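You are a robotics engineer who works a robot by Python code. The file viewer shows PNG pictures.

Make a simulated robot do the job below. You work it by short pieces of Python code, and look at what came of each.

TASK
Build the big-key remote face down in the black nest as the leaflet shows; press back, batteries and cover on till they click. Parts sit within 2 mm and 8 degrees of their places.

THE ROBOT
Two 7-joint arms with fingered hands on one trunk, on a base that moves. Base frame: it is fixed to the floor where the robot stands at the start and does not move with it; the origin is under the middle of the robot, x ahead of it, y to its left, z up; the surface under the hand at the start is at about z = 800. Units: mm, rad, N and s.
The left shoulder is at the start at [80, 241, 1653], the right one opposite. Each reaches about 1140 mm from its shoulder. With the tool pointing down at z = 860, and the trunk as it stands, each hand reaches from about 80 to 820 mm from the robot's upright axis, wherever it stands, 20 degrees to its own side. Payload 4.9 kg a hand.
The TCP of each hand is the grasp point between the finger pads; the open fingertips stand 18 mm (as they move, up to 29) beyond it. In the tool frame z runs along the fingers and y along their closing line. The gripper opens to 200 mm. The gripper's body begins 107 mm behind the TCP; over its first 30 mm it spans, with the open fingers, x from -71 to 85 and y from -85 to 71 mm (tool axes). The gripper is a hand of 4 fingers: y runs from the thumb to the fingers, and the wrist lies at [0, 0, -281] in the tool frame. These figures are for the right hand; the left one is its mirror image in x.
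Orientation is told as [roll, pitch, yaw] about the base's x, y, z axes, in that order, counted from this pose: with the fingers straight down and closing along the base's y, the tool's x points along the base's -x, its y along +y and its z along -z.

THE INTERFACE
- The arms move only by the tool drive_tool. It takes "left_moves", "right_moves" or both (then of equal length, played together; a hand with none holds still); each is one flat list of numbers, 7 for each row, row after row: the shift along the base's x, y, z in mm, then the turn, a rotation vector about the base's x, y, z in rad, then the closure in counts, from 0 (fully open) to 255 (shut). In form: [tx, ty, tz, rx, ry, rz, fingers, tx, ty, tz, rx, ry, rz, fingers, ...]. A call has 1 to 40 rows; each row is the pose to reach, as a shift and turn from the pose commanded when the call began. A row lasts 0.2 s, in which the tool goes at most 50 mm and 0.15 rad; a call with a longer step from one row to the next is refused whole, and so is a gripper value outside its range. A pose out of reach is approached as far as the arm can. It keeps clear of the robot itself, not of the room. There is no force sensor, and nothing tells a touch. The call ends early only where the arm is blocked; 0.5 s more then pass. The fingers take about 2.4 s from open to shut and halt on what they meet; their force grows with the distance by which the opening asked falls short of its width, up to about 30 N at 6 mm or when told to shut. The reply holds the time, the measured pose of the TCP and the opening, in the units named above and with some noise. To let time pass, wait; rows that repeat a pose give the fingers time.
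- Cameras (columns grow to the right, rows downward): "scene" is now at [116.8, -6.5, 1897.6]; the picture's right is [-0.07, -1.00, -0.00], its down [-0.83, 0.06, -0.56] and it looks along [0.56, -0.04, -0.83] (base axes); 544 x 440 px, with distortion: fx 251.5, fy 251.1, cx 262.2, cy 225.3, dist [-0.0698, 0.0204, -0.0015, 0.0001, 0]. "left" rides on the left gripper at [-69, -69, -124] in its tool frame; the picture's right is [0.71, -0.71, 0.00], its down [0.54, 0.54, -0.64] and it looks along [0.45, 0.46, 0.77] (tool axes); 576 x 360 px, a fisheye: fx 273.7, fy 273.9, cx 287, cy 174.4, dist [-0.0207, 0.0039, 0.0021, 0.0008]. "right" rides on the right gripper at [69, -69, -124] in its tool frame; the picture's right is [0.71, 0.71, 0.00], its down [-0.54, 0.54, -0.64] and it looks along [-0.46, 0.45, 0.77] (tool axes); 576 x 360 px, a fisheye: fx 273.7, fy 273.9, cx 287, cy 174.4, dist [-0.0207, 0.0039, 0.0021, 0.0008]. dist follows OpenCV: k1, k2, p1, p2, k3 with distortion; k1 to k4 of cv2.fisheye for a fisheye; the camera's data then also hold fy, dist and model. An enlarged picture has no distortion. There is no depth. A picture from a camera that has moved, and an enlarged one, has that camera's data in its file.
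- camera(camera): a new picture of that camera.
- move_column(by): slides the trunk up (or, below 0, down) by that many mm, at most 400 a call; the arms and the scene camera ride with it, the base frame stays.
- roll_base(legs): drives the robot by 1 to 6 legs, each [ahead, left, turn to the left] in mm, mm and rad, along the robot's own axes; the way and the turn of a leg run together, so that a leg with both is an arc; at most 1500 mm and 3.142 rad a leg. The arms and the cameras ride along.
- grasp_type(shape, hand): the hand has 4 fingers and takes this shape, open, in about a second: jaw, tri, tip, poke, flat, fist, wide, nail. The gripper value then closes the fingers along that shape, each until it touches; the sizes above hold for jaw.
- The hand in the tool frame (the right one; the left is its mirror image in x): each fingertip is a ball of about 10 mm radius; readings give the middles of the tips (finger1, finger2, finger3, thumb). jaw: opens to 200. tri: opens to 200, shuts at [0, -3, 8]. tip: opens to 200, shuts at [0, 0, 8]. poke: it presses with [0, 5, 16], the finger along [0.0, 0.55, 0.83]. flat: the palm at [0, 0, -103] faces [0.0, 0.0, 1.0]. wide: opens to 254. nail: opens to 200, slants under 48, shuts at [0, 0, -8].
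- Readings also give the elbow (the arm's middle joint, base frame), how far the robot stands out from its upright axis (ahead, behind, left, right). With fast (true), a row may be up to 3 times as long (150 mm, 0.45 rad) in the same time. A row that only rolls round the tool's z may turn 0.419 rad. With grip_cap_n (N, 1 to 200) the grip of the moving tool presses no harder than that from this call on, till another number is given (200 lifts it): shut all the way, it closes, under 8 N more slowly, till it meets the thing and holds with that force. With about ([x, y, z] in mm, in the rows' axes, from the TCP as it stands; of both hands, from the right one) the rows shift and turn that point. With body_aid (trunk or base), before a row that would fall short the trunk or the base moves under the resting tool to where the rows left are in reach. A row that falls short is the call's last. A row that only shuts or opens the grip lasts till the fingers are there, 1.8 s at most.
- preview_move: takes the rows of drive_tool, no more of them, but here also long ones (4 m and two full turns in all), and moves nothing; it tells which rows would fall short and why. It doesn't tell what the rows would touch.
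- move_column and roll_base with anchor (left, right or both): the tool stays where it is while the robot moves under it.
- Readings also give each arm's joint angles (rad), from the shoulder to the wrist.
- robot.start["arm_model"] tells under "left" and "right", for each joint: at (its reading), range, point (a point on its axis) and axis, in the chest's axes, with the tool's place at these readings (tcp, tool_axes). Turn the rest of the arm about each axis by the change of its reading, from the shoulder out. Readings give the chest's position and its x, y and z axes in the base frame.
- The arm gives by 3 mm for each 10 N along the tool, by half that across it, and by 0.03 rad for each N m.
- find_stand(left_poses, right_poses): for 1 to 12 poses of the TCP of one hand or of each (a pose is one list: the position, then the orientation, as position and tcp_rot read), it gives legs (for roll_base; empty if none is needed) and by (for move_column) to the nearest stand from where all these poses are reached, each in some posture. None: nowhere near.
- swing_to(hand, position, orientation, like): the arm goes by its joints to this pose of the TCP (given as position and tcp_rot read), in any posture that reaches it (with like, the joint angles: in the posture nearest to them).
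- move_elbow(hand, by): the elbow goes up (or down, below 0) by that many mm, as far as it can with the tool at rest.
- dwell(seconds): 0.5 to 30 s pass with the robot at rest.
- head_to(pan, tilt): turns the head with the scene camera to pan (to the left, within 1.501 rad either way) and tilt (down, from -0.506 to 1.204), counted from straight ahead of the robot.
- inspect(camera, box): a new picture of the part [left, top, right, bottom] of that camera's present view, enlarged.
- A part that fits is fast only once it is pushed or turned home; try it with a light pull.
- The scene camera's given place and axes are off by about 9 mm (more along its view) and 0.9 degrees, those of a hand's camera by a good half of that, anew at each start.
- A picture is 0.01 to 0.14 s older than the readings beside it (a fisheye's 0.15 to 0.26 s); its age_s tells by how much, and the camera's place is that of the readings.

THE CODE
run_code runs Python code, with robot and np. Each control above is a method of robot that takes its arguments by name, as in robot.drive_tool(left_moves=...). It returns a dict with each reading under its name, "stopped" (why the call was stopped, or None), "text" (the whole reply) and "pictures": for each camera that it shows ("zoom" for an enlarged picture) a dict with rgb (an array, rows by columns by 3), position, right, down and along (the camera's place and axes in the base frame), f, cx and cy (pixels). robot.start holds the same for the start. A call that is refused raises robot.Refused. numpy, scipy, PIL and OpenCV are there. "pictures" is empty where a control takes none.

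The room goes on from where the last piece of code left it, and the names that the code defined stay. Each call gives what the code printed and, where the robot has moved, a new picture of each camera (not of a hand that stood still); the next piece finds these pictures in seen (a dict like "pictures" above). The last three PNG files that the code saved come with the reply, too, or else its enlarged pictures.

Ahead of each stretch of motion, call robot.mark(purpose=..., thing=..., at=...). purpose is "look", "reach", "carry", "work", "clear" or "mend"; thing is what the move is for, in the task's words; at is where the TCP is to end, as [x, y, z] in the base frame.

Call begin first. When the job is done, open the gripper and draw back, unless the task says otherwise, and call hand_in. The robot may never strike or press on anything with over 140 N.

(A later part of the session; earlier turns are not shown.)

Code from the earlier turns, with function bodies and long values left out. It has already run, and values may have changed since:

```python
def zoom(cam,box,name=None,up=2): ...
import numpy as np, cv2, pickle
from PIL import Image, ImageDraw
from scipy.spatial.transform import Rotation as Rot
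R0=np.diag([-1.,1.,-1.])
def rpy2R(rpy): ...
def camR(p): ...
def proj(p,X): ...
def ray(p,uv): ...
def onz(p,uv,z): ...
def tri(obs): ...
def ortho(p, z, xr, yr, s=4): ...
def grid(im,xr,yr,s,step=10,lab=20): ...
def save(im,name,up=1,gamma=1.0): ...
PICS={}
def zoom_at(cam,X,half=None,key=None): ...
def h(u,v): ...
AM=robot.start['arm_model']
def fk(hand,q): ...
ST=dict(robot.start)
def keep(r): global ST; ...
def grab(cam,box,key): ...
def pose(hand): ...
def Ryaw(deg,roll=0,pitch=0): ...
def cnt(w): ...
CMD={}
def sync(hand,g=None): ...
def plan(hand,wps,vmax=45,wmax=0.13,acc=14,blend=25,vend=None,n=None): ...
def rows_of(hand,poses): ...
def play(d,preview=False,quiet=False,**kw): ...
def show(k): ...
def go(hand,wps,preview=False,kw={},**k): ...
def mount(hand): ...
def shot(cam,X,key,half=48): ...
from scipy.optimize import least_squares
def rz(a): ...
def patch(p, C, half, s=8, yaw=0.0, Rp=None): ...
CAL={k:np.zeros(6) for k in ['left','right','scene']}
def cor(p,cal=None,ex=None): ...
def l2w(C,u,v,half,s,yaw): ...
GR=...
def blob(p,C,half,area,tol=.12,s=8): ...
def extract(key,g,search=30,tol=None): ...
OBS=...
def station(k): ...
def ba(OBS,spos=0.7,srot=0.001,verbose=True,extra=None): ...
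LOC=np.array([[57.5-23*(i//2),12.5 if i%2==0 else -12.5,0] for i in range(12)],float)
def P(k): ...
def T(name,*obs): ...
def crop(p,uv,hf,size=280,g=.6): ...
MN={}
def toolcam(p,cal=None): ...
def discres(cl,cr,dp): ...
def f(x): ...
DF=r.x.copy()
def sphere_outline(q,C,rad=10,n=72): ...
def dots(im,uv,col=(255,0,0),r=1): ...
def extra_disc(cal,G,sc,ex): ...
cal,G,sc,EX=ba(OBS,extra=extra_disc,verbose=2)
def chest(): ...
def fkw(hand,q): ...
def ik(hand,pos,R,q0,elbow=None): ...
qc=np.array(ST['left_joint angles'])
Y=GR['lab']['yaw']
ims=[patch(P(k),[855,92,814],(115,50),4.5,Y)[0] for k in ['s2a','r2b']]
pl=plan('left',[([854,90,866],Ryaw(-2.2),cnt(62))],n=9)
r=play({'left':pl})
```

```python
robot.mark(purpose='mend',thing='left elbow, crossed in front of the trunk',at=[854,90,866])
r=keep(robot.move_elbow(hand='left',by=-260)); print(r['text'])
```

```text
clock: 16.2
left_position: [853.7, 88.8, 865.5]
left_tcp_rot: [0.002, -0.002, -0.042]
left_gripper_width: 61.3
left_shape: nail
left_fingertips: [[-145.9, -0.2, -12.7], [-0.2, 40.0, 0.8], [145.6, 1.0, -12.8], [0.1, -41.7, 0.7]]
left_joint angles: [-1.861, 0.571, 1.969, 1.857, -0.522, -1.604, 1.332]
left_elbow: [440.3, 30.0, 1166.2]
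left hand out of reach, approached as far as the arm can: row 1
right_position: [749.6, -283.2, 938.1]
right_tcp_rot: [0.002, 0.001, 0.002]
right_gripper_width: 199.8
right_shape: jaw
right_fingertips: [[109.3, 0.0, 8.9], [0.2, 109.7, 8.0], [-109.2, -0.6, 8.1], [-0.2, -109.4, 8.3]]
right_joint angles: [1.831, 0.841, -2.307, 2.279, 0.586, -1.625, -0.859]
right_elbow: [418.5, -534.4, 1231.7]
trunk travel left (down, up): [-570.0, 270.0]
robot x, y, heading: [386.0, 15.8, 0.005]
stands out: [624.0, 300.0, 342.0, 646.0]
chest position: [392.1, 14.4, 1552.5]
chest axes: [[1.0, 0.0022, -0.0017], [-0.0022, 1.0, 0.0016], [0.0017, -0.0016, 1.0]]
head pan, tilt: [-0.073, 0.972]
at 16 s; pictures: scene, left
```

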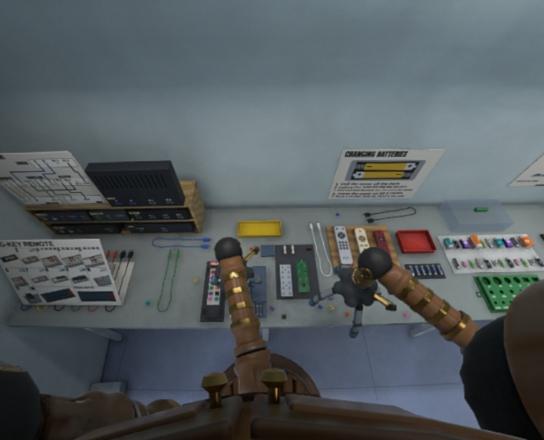

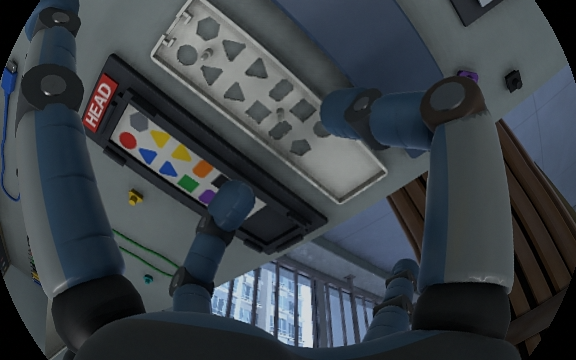

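```python
grab('left',[300,60,420,180],'l5t'); grab('left',[170,165,280,275],'l5f'); shot('left',[900,150,812],'l5a',70); shot('left',[850,90,808],'l5b',75); shot('left',[920,90,808],'l5c',60); shot('left',[780,90,808],'l5d',60)
shot('right',[854,90,850],'r5a',60); shot('scene',[860,90,830],'s5a',45)
save(np.hstack([PICS['l5t']['rgb'],PICS['l5f']['rgb']]),'a.png',1,.6); save(PICS['r5a']['rgb'],'b.png',2,.7); save(PICS['l5b']['rgb'],'c.png',2,.7)
```

```text
at 16 s; pictures: a.png, b.png, c.png
```

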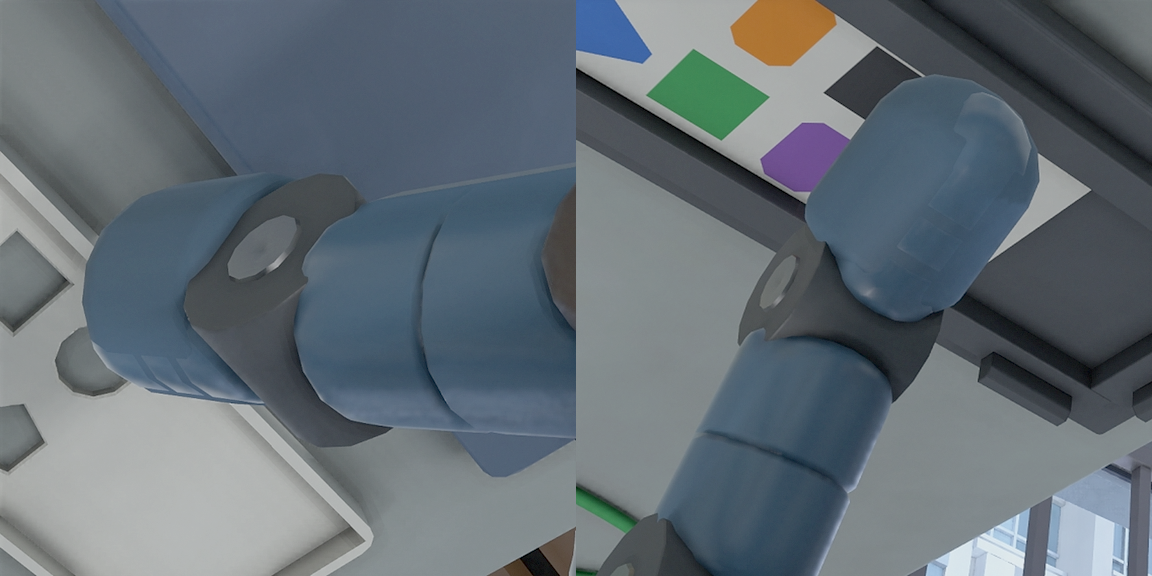

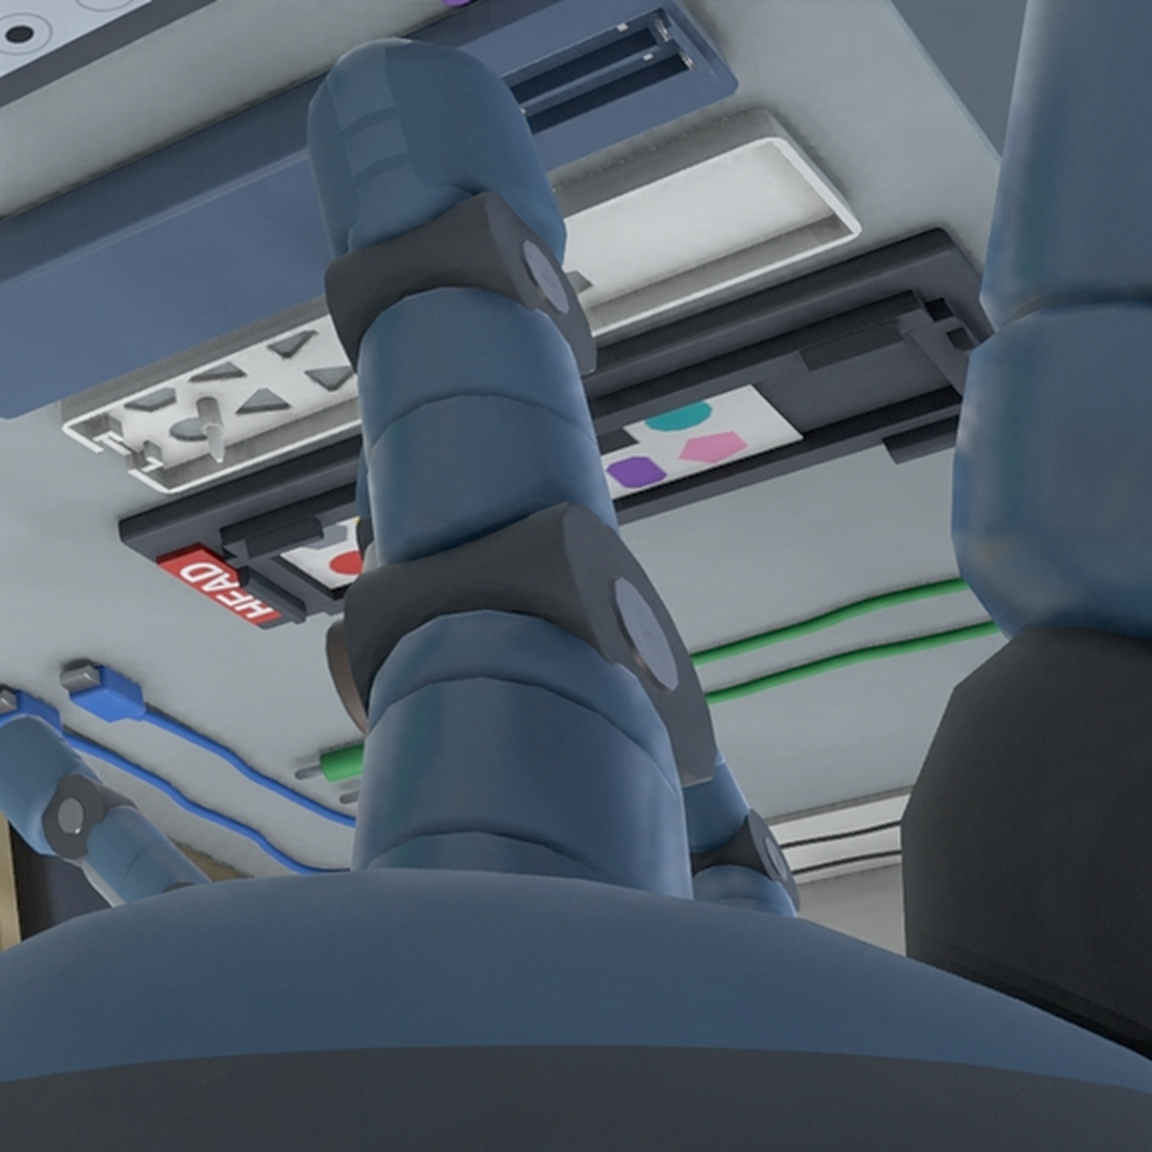

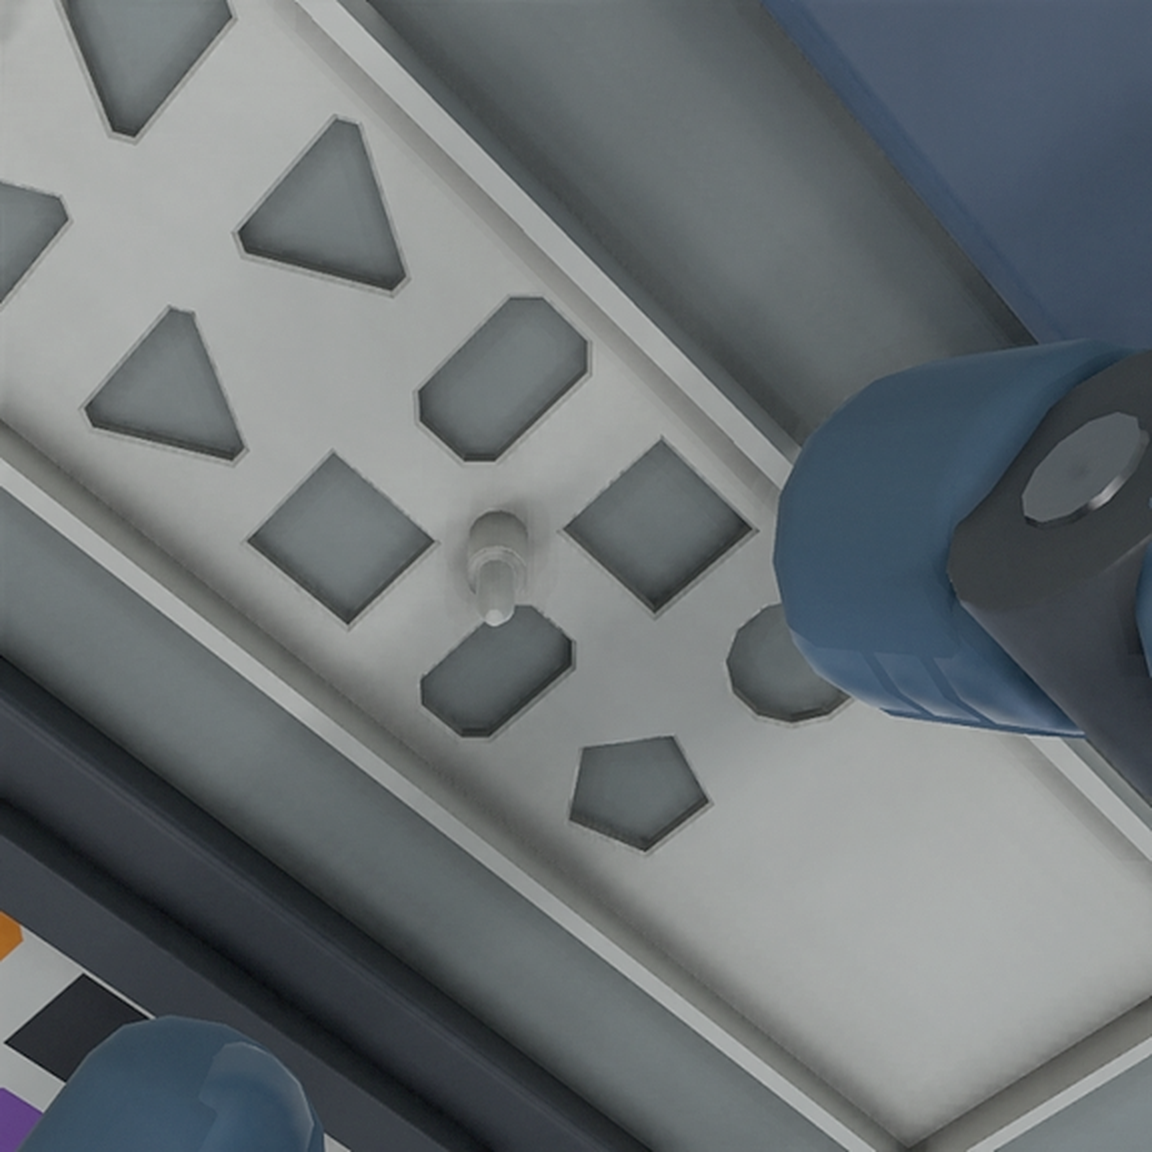

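```python
def onplane(p,uv,n,d):
    r_=ray(p,uv); n=np.array(n,float); t=(d-p['position']@n)/(r_@n); return p['position']+r_*t[:,None]
def fitdisc():
    def g(d): return discres(CAL['left'],CAL['right'],np.r_[110,d]).ravel()
    return least_squares(g,DF[13:]).x
DP=fitdisc(); print('disc w,z',DP)
print(onplane(toolcam(PICS['l5t']),(262,248),[1,0,0],-DP[0]),onplane(toolcam(PICS['l5f']),(202,281),[1,0,0],-DP[0]))
for k in ['l5a','l5f']:
    o=extract(k,'lab',8); print(k,len(o)); OBS+=o
cal,G,sc,EX=ba(OBS,extra=extra_disc,verbose=2)
for c in CAL: CAL[c]=cal[c].copy()
for g in GR: GR[g]=dict(C=G[g][:3].copy(),yaw=G[g][3])
def tcp_of(q):
    t,R=MN[q['cam']]; cal=CAL[q['cam']]; Rm=R@Rot.from_rotvec(cal[3:]).as_matrix(); Rt=camR(q)@Rm.T
    return q['position']-Rt@(t+R@cal[:3]),Rt
def rpyd(R): return np.degrees(Rot.from_matrix(R@R0).as_euler('xyz'))
t,Rt=tcp_of(P('l5a')); print(t,rpyd(Rt))
def mosaic(keys,C,half,s,yaw,cams=None):
    out=None
    for i,k in enumerate(keys):
        im,ok,A,B=patch(P(k) if cams is None else cams[i],C,half,s,yaw)
        if out is None: out=im; OK=ok
        else: m=ok&~OK; out[m]=im[m]; OK|=ok
    return out
def rule(im,half,s,step=10):
    I=Image.fromarray(im); d=ImageDraw.Draw(I,'RGBA'); hx,hy=half
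    for a in np.arange(-(hx//step)*step,hx+.1,step):
        v=(hx-a)*s-.5; d.line([0,v,I.width,v],fill=(255,255,0,50)); d.text((2,v-10),'%g'%a,fill=(255,255,0,255))
    for b in np.arange(-(hy//step)*step,hy+.1,step):
        u=(hy-b)*s-.5; d.line([u,0,u,I.height],fill=(255,255,0,50)); d.text((u+2,2),'%g'%b,fill=(255,255,0,255))
    return np.array(I)
Y=np.radians(-2.2)
save(rule(mosaic(['l5b','l5c','l5d','l5a'],[t[0],t[1],GR['lab']['C'][2]-1],(110,70),5,Y),(110,70),5),'a.png',1,.7)
```

```text
disc w,z [ 10.41 -20.24  95.67  11.51 -61.08   0.45]
[[-10.41 -58.13 -22.45]] [[-10.41  65.09 -14.64]]
l5a 9
l5f 2

cost 135.89879393460416 n 319 pitch [22.02 24.  ] [0.01 0.01]
left [ 1.84  2.46 -1.51] [-0.07 -0.   -0.07] sd [0.19 1.73 2.07] [0.06 0.06 0.04]
right [-2.79 -1.31 -1.03] [ 0.2  -0.32 -0.19] sd [0.17 1.73 2.07] [0.05 0.05 0.03]
scene [5.39 3.14 1.26] [ 0.14 -0.62  0.23] sd [2.13 2.81 2.48] [0.11 0.1  0.05]
lab [884.42 184.69 814.61] -3.2622741774471073 sd [0.51 0.4  2.76]
mat [ 885.66 -107.48  816.24] -3.2749271987645847 sd [0.43 0.37 2.73]
{'s0a': 0.18, 's0b': 0.14, 'r0b': 0.07, 'r0c': 0.13, 'r0d': 0.43, 'r0e': 0.19, 'r0h': 0.18, 's0d': 0.2, 'r1b': 0.07, 'r1c': 0.18, 'r1d': 0.42, 's1a': 0.14, 's1b': 0.05, 's2a': 0.17, 's2b': 0.04, 's2e': 0.27, 'r2a': 0.33, 'r2b': 0.35, 'r2c': 0.27, 'l3a': 0.19, 'r3a': 0.18, 'r3b': 0.37, 'r3d': 0.28, 's3a': 0.09, 'l4a': 0.18, 'r4a': 0.08, 'r4b': 0.63, 'r4d': 0.12, 's4a': 0.11, 'l5a': 0.51, 'l5f': 1.4}
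left [ 877.    92.6 1165.3] [-0.52 -0.17 -0.92] [-0.01  0.04 -0.01]
left [ 880.   93. 1064.] [-2.22 -0.56  0.68] [-0.    0.06 -0.05]
left [920.   17.6 988.4] [-2.34 -0.09  1.36] [0.02 0.02 0.07]
right [ 334.5 -368.2 1162.3] [ 0.55 -0.23  0.23] [-0.02 -0.03 -0.02]
right [ 602.6 -386.9 1211.7] [ 1.    0.84 -0.83] [-0.08 -0.03  0.04]
right [ 604.2 -387.  1210.5] [-0.36 -0.01 -0.35] [-0.02  0.04 -0.06]
right [ 677.9 -353.5 1163.1] [ 2.41  0.22 -0.54] [ 0.02  0.01 -0.02]
right [ 681.2 -353.  1063.2] [0.81 0.11 0.58] [ 0.1  -0.04 -0.09]
scene [ 116.8   -6.5 1897.6] [-0.07  0.05  0.01] [ 0.01 -0.    0.  ]
scene [ 155.1   -7.1 1897.2] [-0.24  0.02  0.42] [ 0.01  0.   -0.01]
scene [ 158.8   -4.  1897.2] [ 0.01  0.06 -0.02] [ 0.   -0.    0.01]
scene [ 497.9    8.6 1897.4] [ 0.22 -0.16 -0.14] [-0.02 -0.01 -0.  ]
scene [ 500.9    8.9 1797.3] [ 0.07 -0.02 -0.28] [ 0.    0.02 -0.  ]
[852.05  89.76 866.49] [ 0.17 -0.09 -2.31]
at 16 s; pictures: a.png
```

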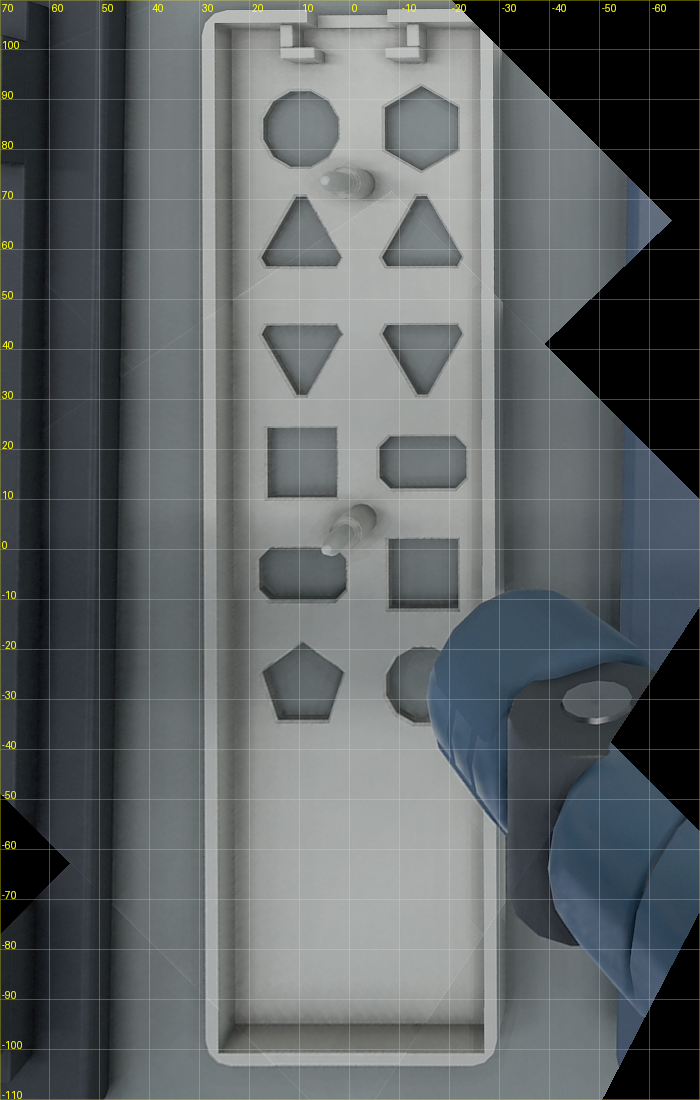

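```python
robot.mark(purpose='reach',thing='front shell',at=[855,90,850])
r=keep(robot.grasp_type(shape='tip',hand='left')); print(ST['left_fingertips'],ST['left_position'])
CMD['left'][2]=0
pl=plan('left',[(CMD['left'][0]+[2,0.3,-12],None,cnt(62))],n=9)
pl=pl+[pl[-1]]*2
r=play({'left':pl}); print(ST['left_fingertips'],ST['left_elbow'])
grab('left',[300,60,420,180],'l6t'); grab('left',[170,155,280,265],'l6f'); shot('left',[900,150,812],'l6a',70); shot('left',[850,90,808],'l6b',75)
save(np.hstack([PICS['l6t']['rgb'],PICS['l6f']['rgb']]),'a.png',1,.6)
```

```text
[[-145.9, -0.2, -12.7], [0.5, 109.2, 9.4], [145.6, 1.0, -12.8], [-0.5, -107.6, 9.3]] [854.0, 88.8, 865.4]
STOP: None ["left joints allow a turn about the tool's z of: [4.363, -2.443]"]
left t 19.9 pos [855.2  89.8 853.4] err [-0.8 -0.5 -0.6] rpy [ 0.    0.   -2.41] rerr [ 0.   -0.   -0.21] w 66.6 q [-1.681, 0.794, 2.054, 1.831, -0.688, -1.428, 1.11] chestz 1552.1
[[-145.7, -0.5, -13.3], [-0.6, 38.1, 7.3], [145.2, 0.5, -12.7], [0.2, -44.1, 7.6]] [474.8, -47.7, 1222.4]
at 20 s; pictures: scene, left, a.png
```

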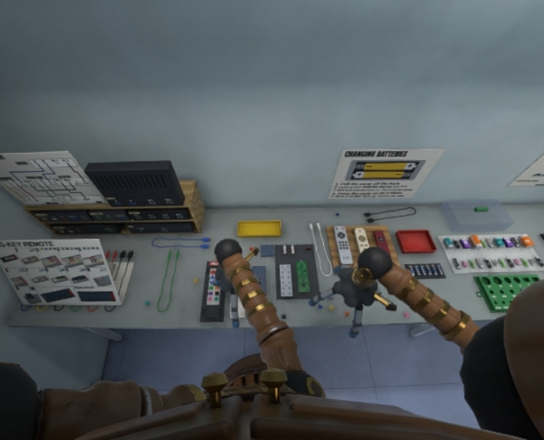

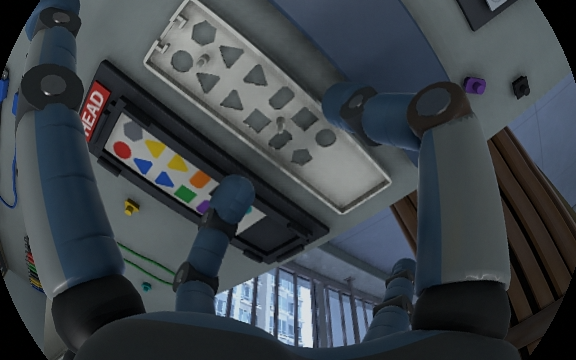

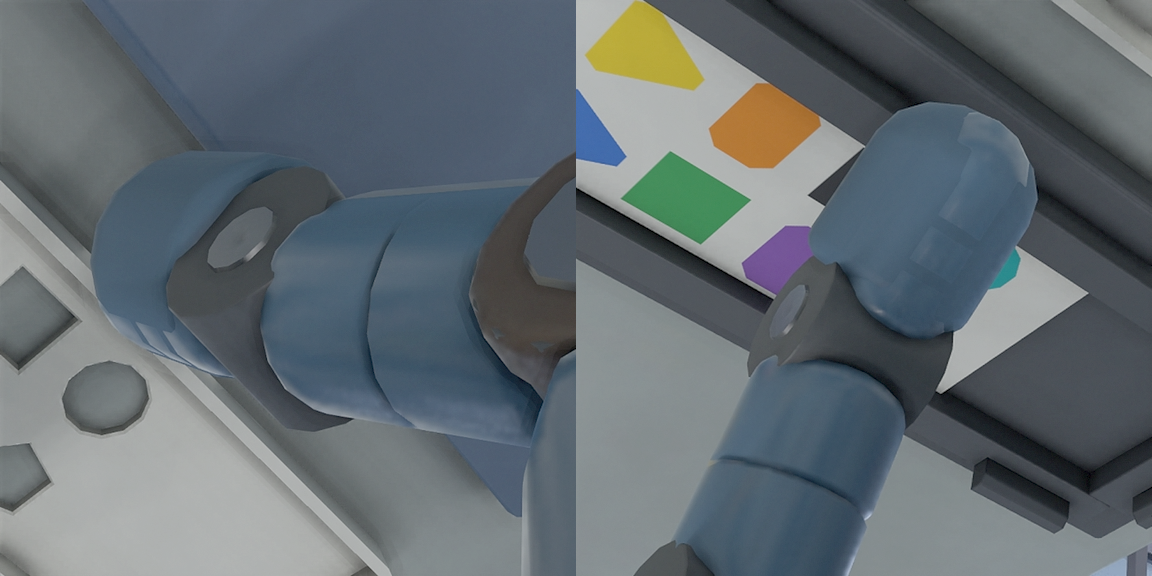

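```python
grab('left',[300,60,420,180],'l6t'); grab('left',[170,155,280,265],'l6f'); shot('left',[900,150,812],'l6a',70); shot('left',[850,90,808],'l6b',75)
save(np.hstack([PICS['l6t']['rgb'],PICS['l6f']['rgb']]),'a.png',1,.6)
print(robot.preview_move(left_moves=[0,0,0,0,0,0,cnt(62)])['text'], PICS['l6t']['position'])
```

```text
every row is in reach
left fingertips at the last pose, as now bent (base frame): [[1000.0, 84.0, 866.0], [857.0, 128.0, 846.0], [710.0, 96.0, 865.0], [854.0, 46.0, 846.0]] [922.1  18.2 976.3]
at 20 s; pictures: scene, a.png
```

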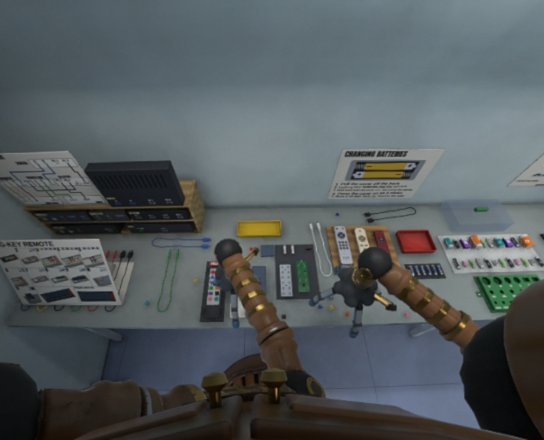

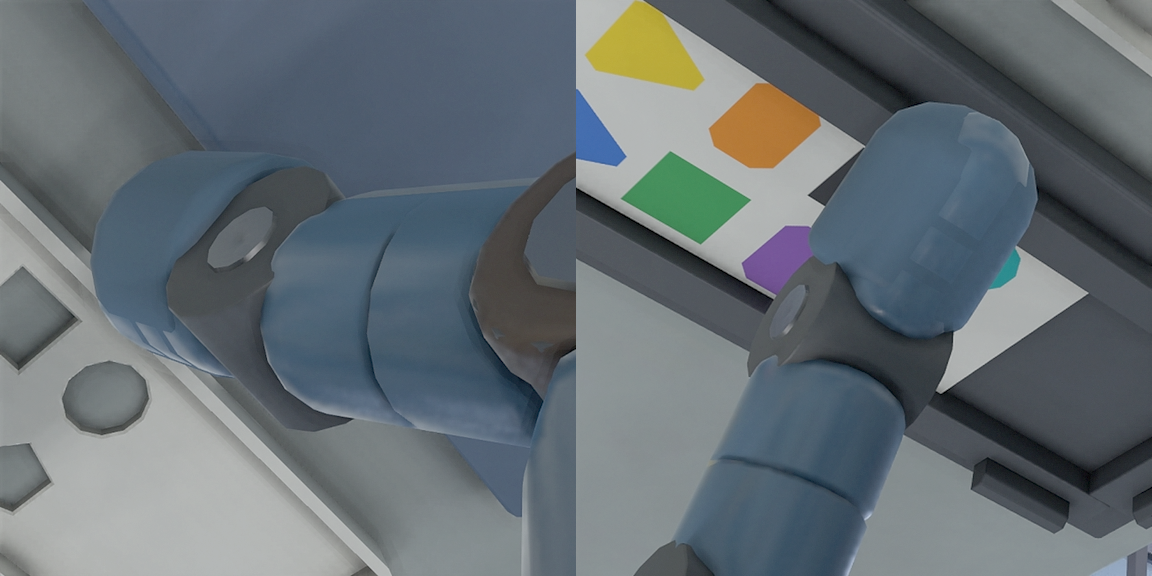

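```python
print(onplane(toolcam(PICS['l6t']),(241,237),[1,0,0],-DP[0]),onplane(toolcam(PICS['l6f']),(212,310),[1,0,0],-DP[0]))
def locate(keys,groups=('lab',),search=6,add=True,sp=1.5,sr=.002):
    o=[x for k in keys for g in groups for x in extract(k,g,search)]
    def f(e):
        return np.r_[np.concatenate([(proj(cor(PICS[k],ex=e),GR[g]['C']+rz(GR[g]['yaw'])@LOC[i])[0]-uv)/.5 for k,g,i,uv in o]),e[:3]/sp,e[3:]/sr]
    r=least_squares(f,np.zeros(6),loss='soft_l1',f_scale=2.,x_scale='jac'); EX[station(keys[0])]=r.x
    if add: OBS.extend(o)
    t,Rt=tcp_of(P(keys[0])); print('n',len(o),'rms',np.sqrt((r.fun[:-6]**2).mean())*.5,'ex',r.x[:3],np.degrees(r.x[3:]),'tcp',t,rpyd(Rt),'cmd',CMD[PICS[keys[0]]['cam']][0])
    return t,Rt
t,Rt=locate(['l6a'])
ims=[]
for k,C in [('l6t',[-0,-44.1,7.6]),('l6f',[0,38.1,7.3]),('l5t',[0,-41.7,.7]),('l5f',[0,40,.8])]:
    im=(255*(PICS[k]['rgb']/255.)**.6).astype(np.uint8); ims.append(dots(im,sphere_outline(toolcam(PICS[k]),np.array(C))))
save(np.vstack([np.hstack(ims[:2]),np.hstack(ims[2:])]),'a.png')
```

```text
[[-10.41 -56.73 -17.51]] [[-10.41  62.87 -11.51]]
n 6 rms 0.3159893770205916 ex [-3.12 -0.28  0.51] [ 0.01 -0.04  0.08] tcp [853.17  89.94 853.51] [ 0.01  0.05 -2.4 ] cmd [856.   90.3 854. ]
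at 20 s; pictures: a.png
```

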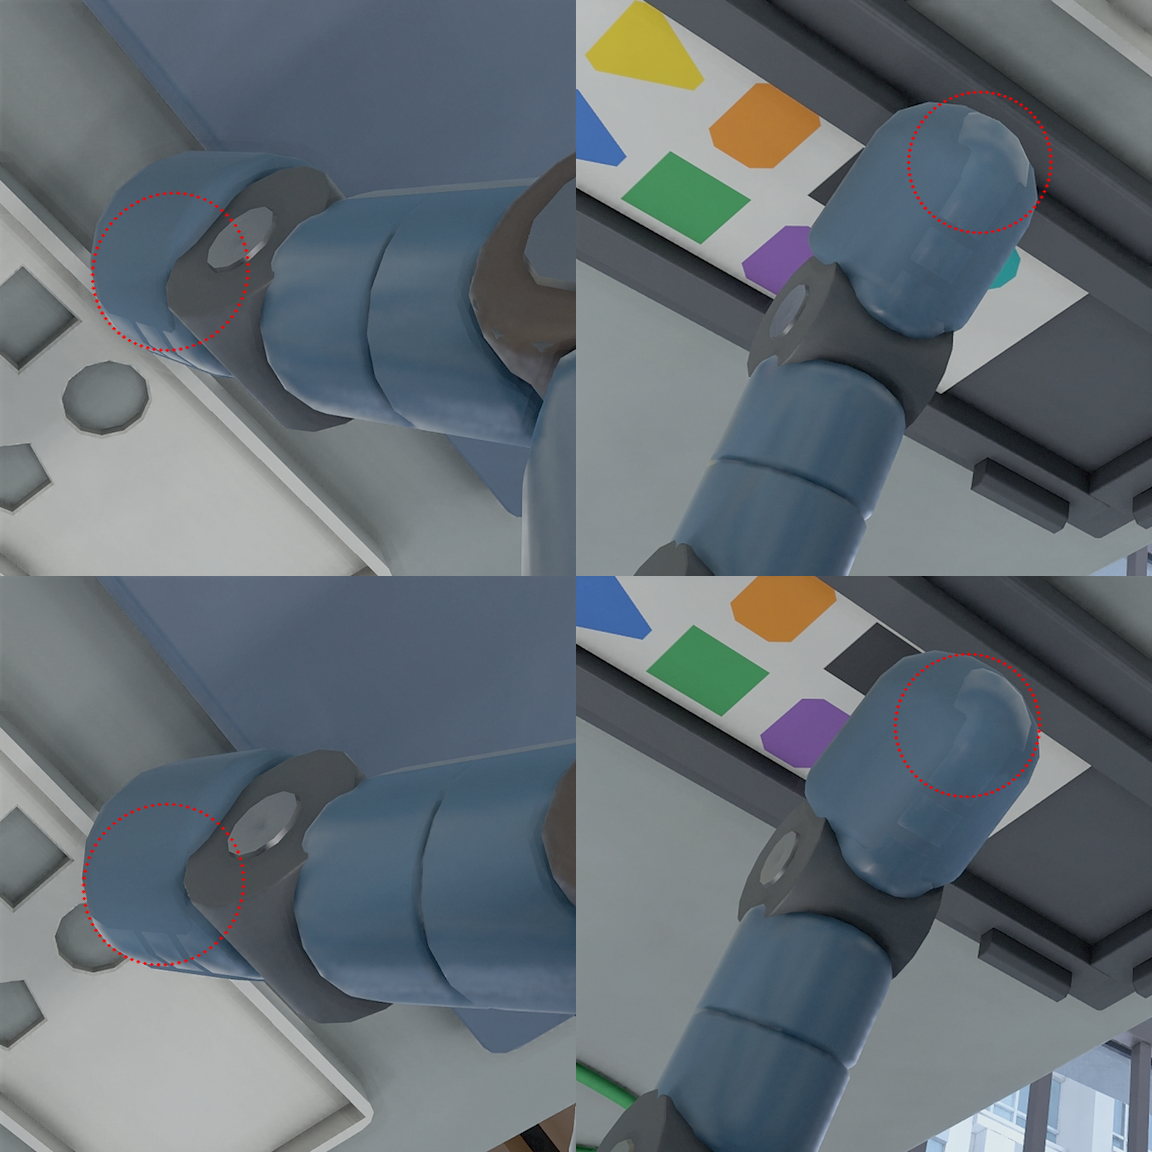

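```python
robot.mark(purpose='reach',thing='front shell',at=[855,90,823])
pl=plan('left',[([855.3,90.3,832],Ryaw(-2.0),cnt(62))],vend=5)
r=play({'left':pl}); print(ST['left_fingertips'],ST['left_elbow'])
grab('left',[290,50,410,170],'l7t'); grab('left',[170,140,290,260],'l7f'); shot('left',[905,170,812],'l7a',70); shot('left',[870,90,808],'l7b',85)
t,Rt=locate(['l7a'])
save(np.hstack([PICS['l7t']['rgb'],PICS['l7f']['rgb']]),'a.png',1,.6)
im=mosaic(['l7b','l7a'],[t[0],t[1],GR['lab']['C'][2]-.5],(70,70),7,np.radians(-2.2)); save(rule(im,(70,70),7),'b.png',1,.7)
```

```text
STOP: None ["left joints allow a turn about the tool's z of: [4.363, -2.443]"]
left t 20.9 pos [854.7  89.4 830.2] err [-0.6 -0.9 -1.8] rpy [ 0.    0.   -2.41] rerr [-0.   -0.   -0.41] w 63.1 q [-1.674, 0.778, 2.07, 1.777, -0.674, -1.386, 1.122] chestz 1552.1
[[-146.3, 0.4, -13.0], [-0.3, 40.7, 8.0], [145.8, -0.1, -13.2], [0.3, -41.2, 8.0]] [477.1, -42.1, 1218.0]
n 7 rms 0.35927774480593183 ex [-2.59 -0.58  1.38] [ 0.06 -0.02  0.04] tcp [852.86  89.31 833.1 ] [ 0.09  0.07 -2.39] cmd [855.3  90.3 832. ]
at 21 s; pictures: scene, left, a.png, b.png
```

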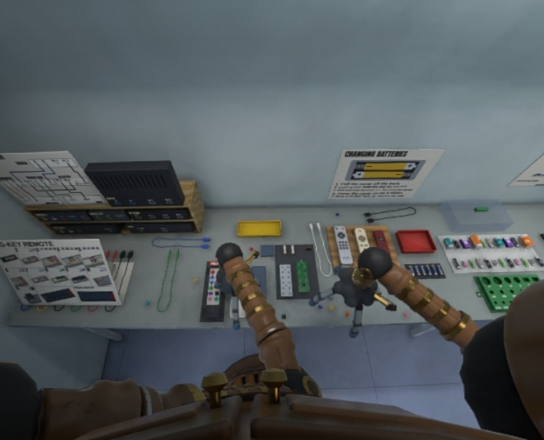

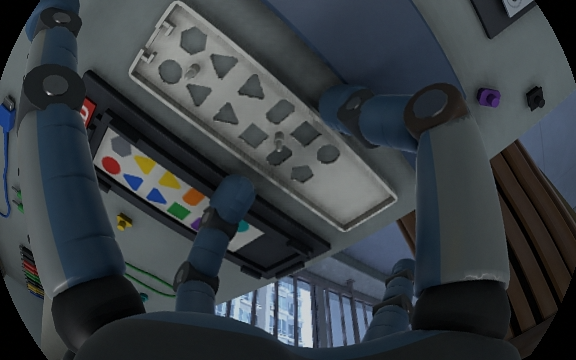

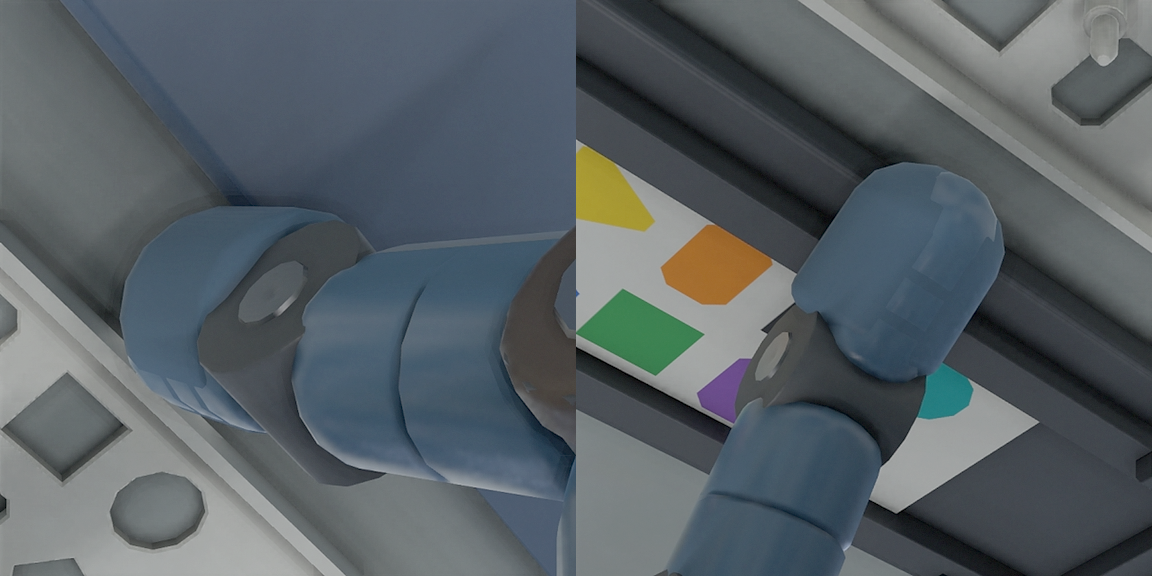

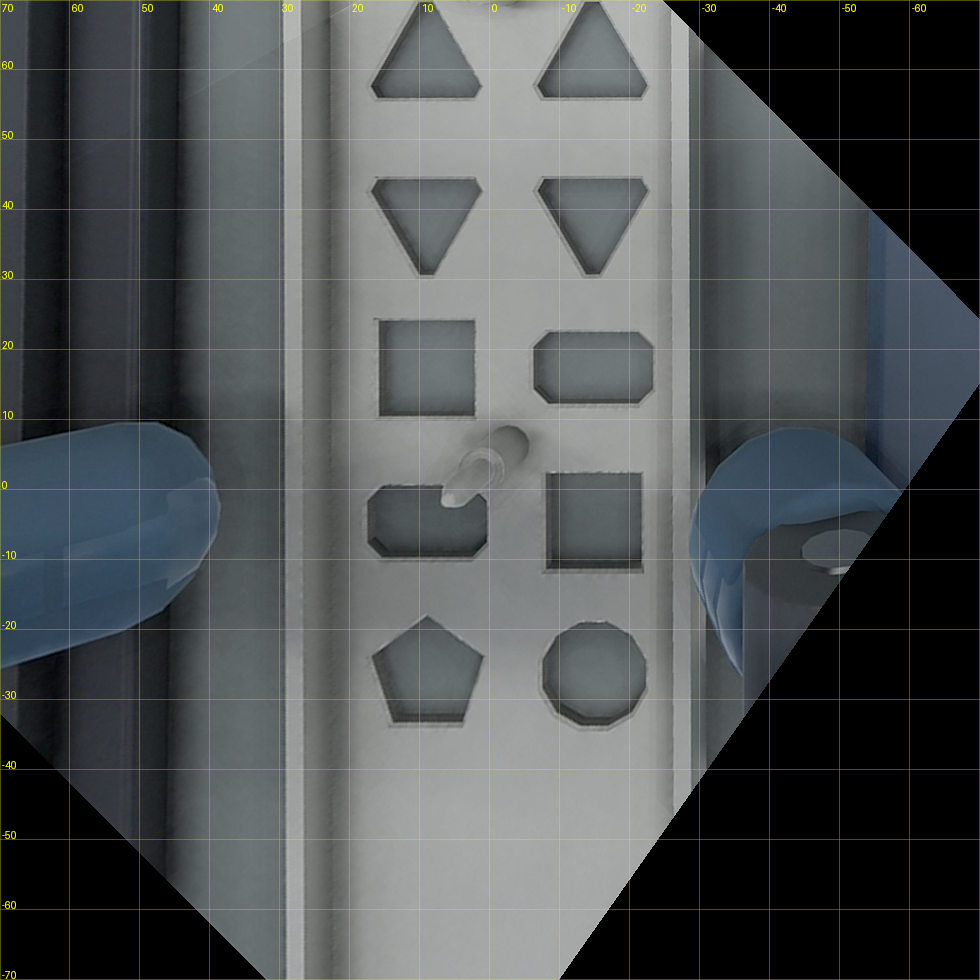

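```python
robot.mark(purpose='reach',thing='front shell',at=[855,91,823])
pl=plan('left',[([855.3,90.7,822.7],None,cnt(61))],acc=5)
pl+= [(pl[-1][0],pl[-1][1],255)]
r=play({'left':pl},grip_cap_n=10); print(ST['left_fingertips'])
grab('left',[290,50,410,170],'l8t'); grab('left',[170,140,290,260],'l8f'); shot('left',[905,170,812],'l8a',70); shot('left',[870,90,808],'l8b',85)
t,Rt=locate(['l8a'])
save(np.hstack([PICS['l8t']['rgb'],PICS['l8f']['rgb']]),'a.png',1,.6)
im=mosaic(['l8b','l8a'],[t[0],t[1],GR['lab']['C'][2]-.5],(70,70),7,np.radians(-2.2)); save(rule(im,(70,70),7),'b.png',1,.7)
```

```text
STOP: None ["left joints allow a turn about the tool's z of: [4.363, -2.443]"]
left t 22.4 pos [854.1  88.8 821.7] err [-1.2 -1.9 -1. ] rpy [-0.06  0.06 -1.89] rerr [-0.06  0.06  0.11] w 50.8 q [-1.669, 0.773, 2.075, 1.756, -0.672, -1.368, 1.133] chestz 1552.1
[[-140.2, -0.3, -8.2], [-0.1, 30.5, 5.4], [140.8, 0.3, -8.5], [0.2, -31.8, 6.9]]
n 6 rms 0.4881348955335786 ex [-2.71 -1.06 -0.01] [ 0.05 -0.06  0.06] tcp [852.8   89.53 822.26] [ 0.1   0.1  -1.93] cmd [855.3  90.7 822.7]
at 22 s; pictures: scene, left, a.png, b.png
```

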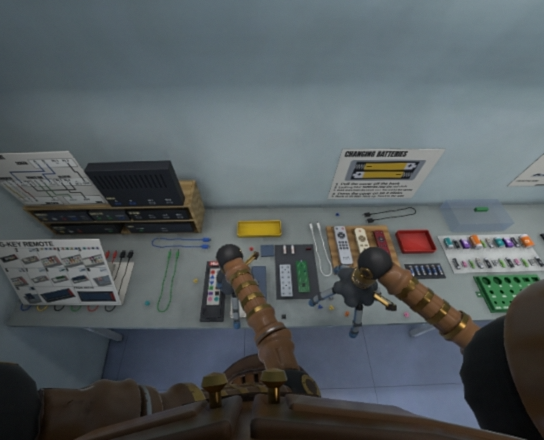

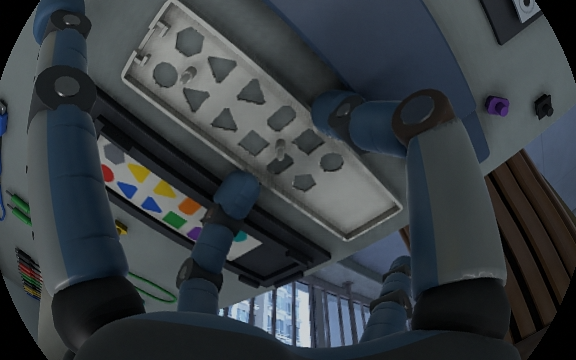

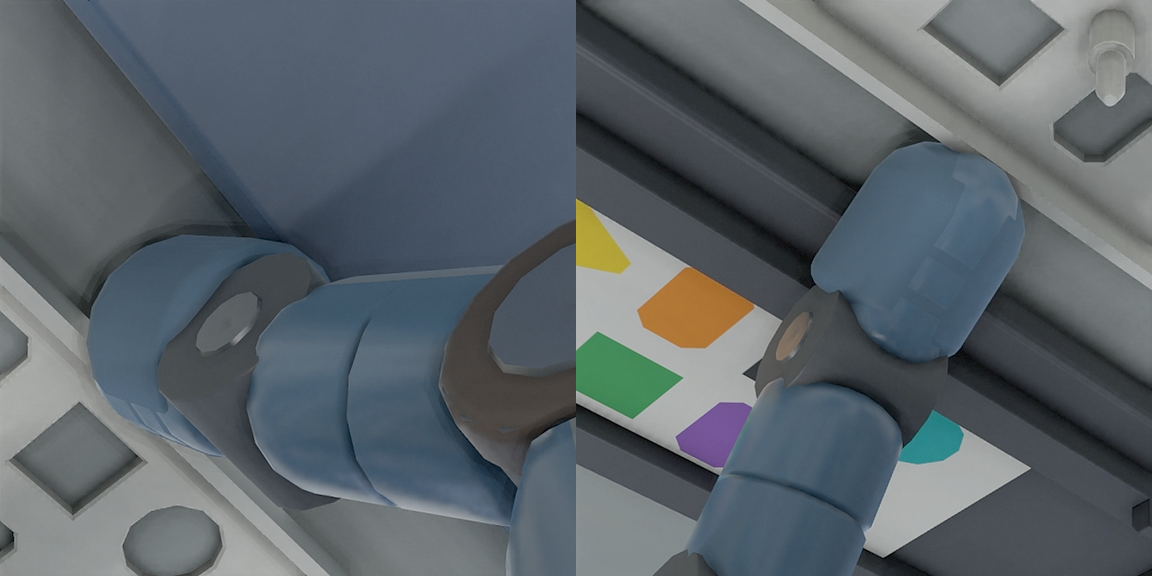

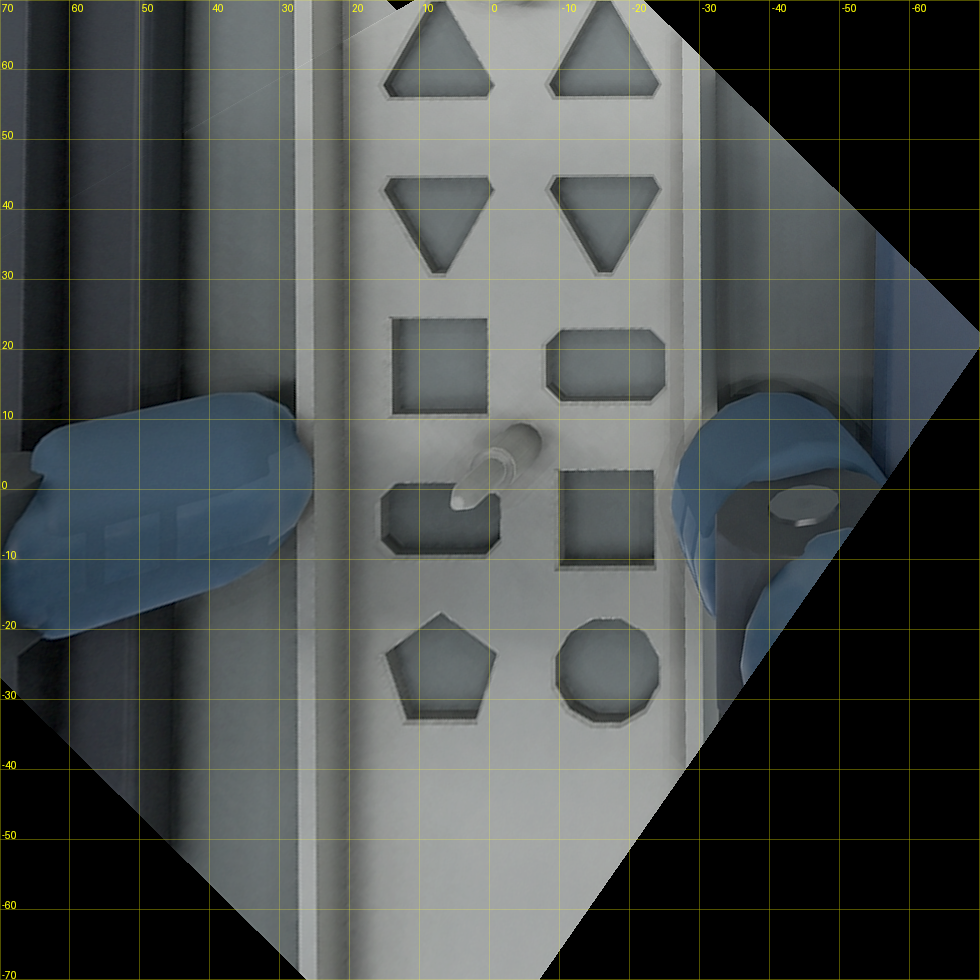

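```python
print(robot.preview_move(left_moves=[0,0,0,0,0,0,255])['text'])
grab('left',[270,50,390,170],'l9t'); grab('left',[190,130,310,250],'l9f'); shot('scene',[855,90,820],'s9',40); shot('right',[855,90,820],'r9',55)
save(np.hstack([PICS['l9t']['rgb'],PICS['l9f']['rgb']]),'a.png',1,.6); save(PICS['s9']['rgb'],'b.png',2,.7); save(PICS['r9']['rgb'],'c.png',2,.7)
```

```text
every row is in reach
left fingertips at the last pose, as now bent (base frame): [[996.0, 85.0, 830.0], [856.0, 121.0, 815.0], [714.0, 95.0, 829.0], [854.0, 58.0, 814.0]]
at 22 s; pictures: scene, a.png, b.png, c.png
```

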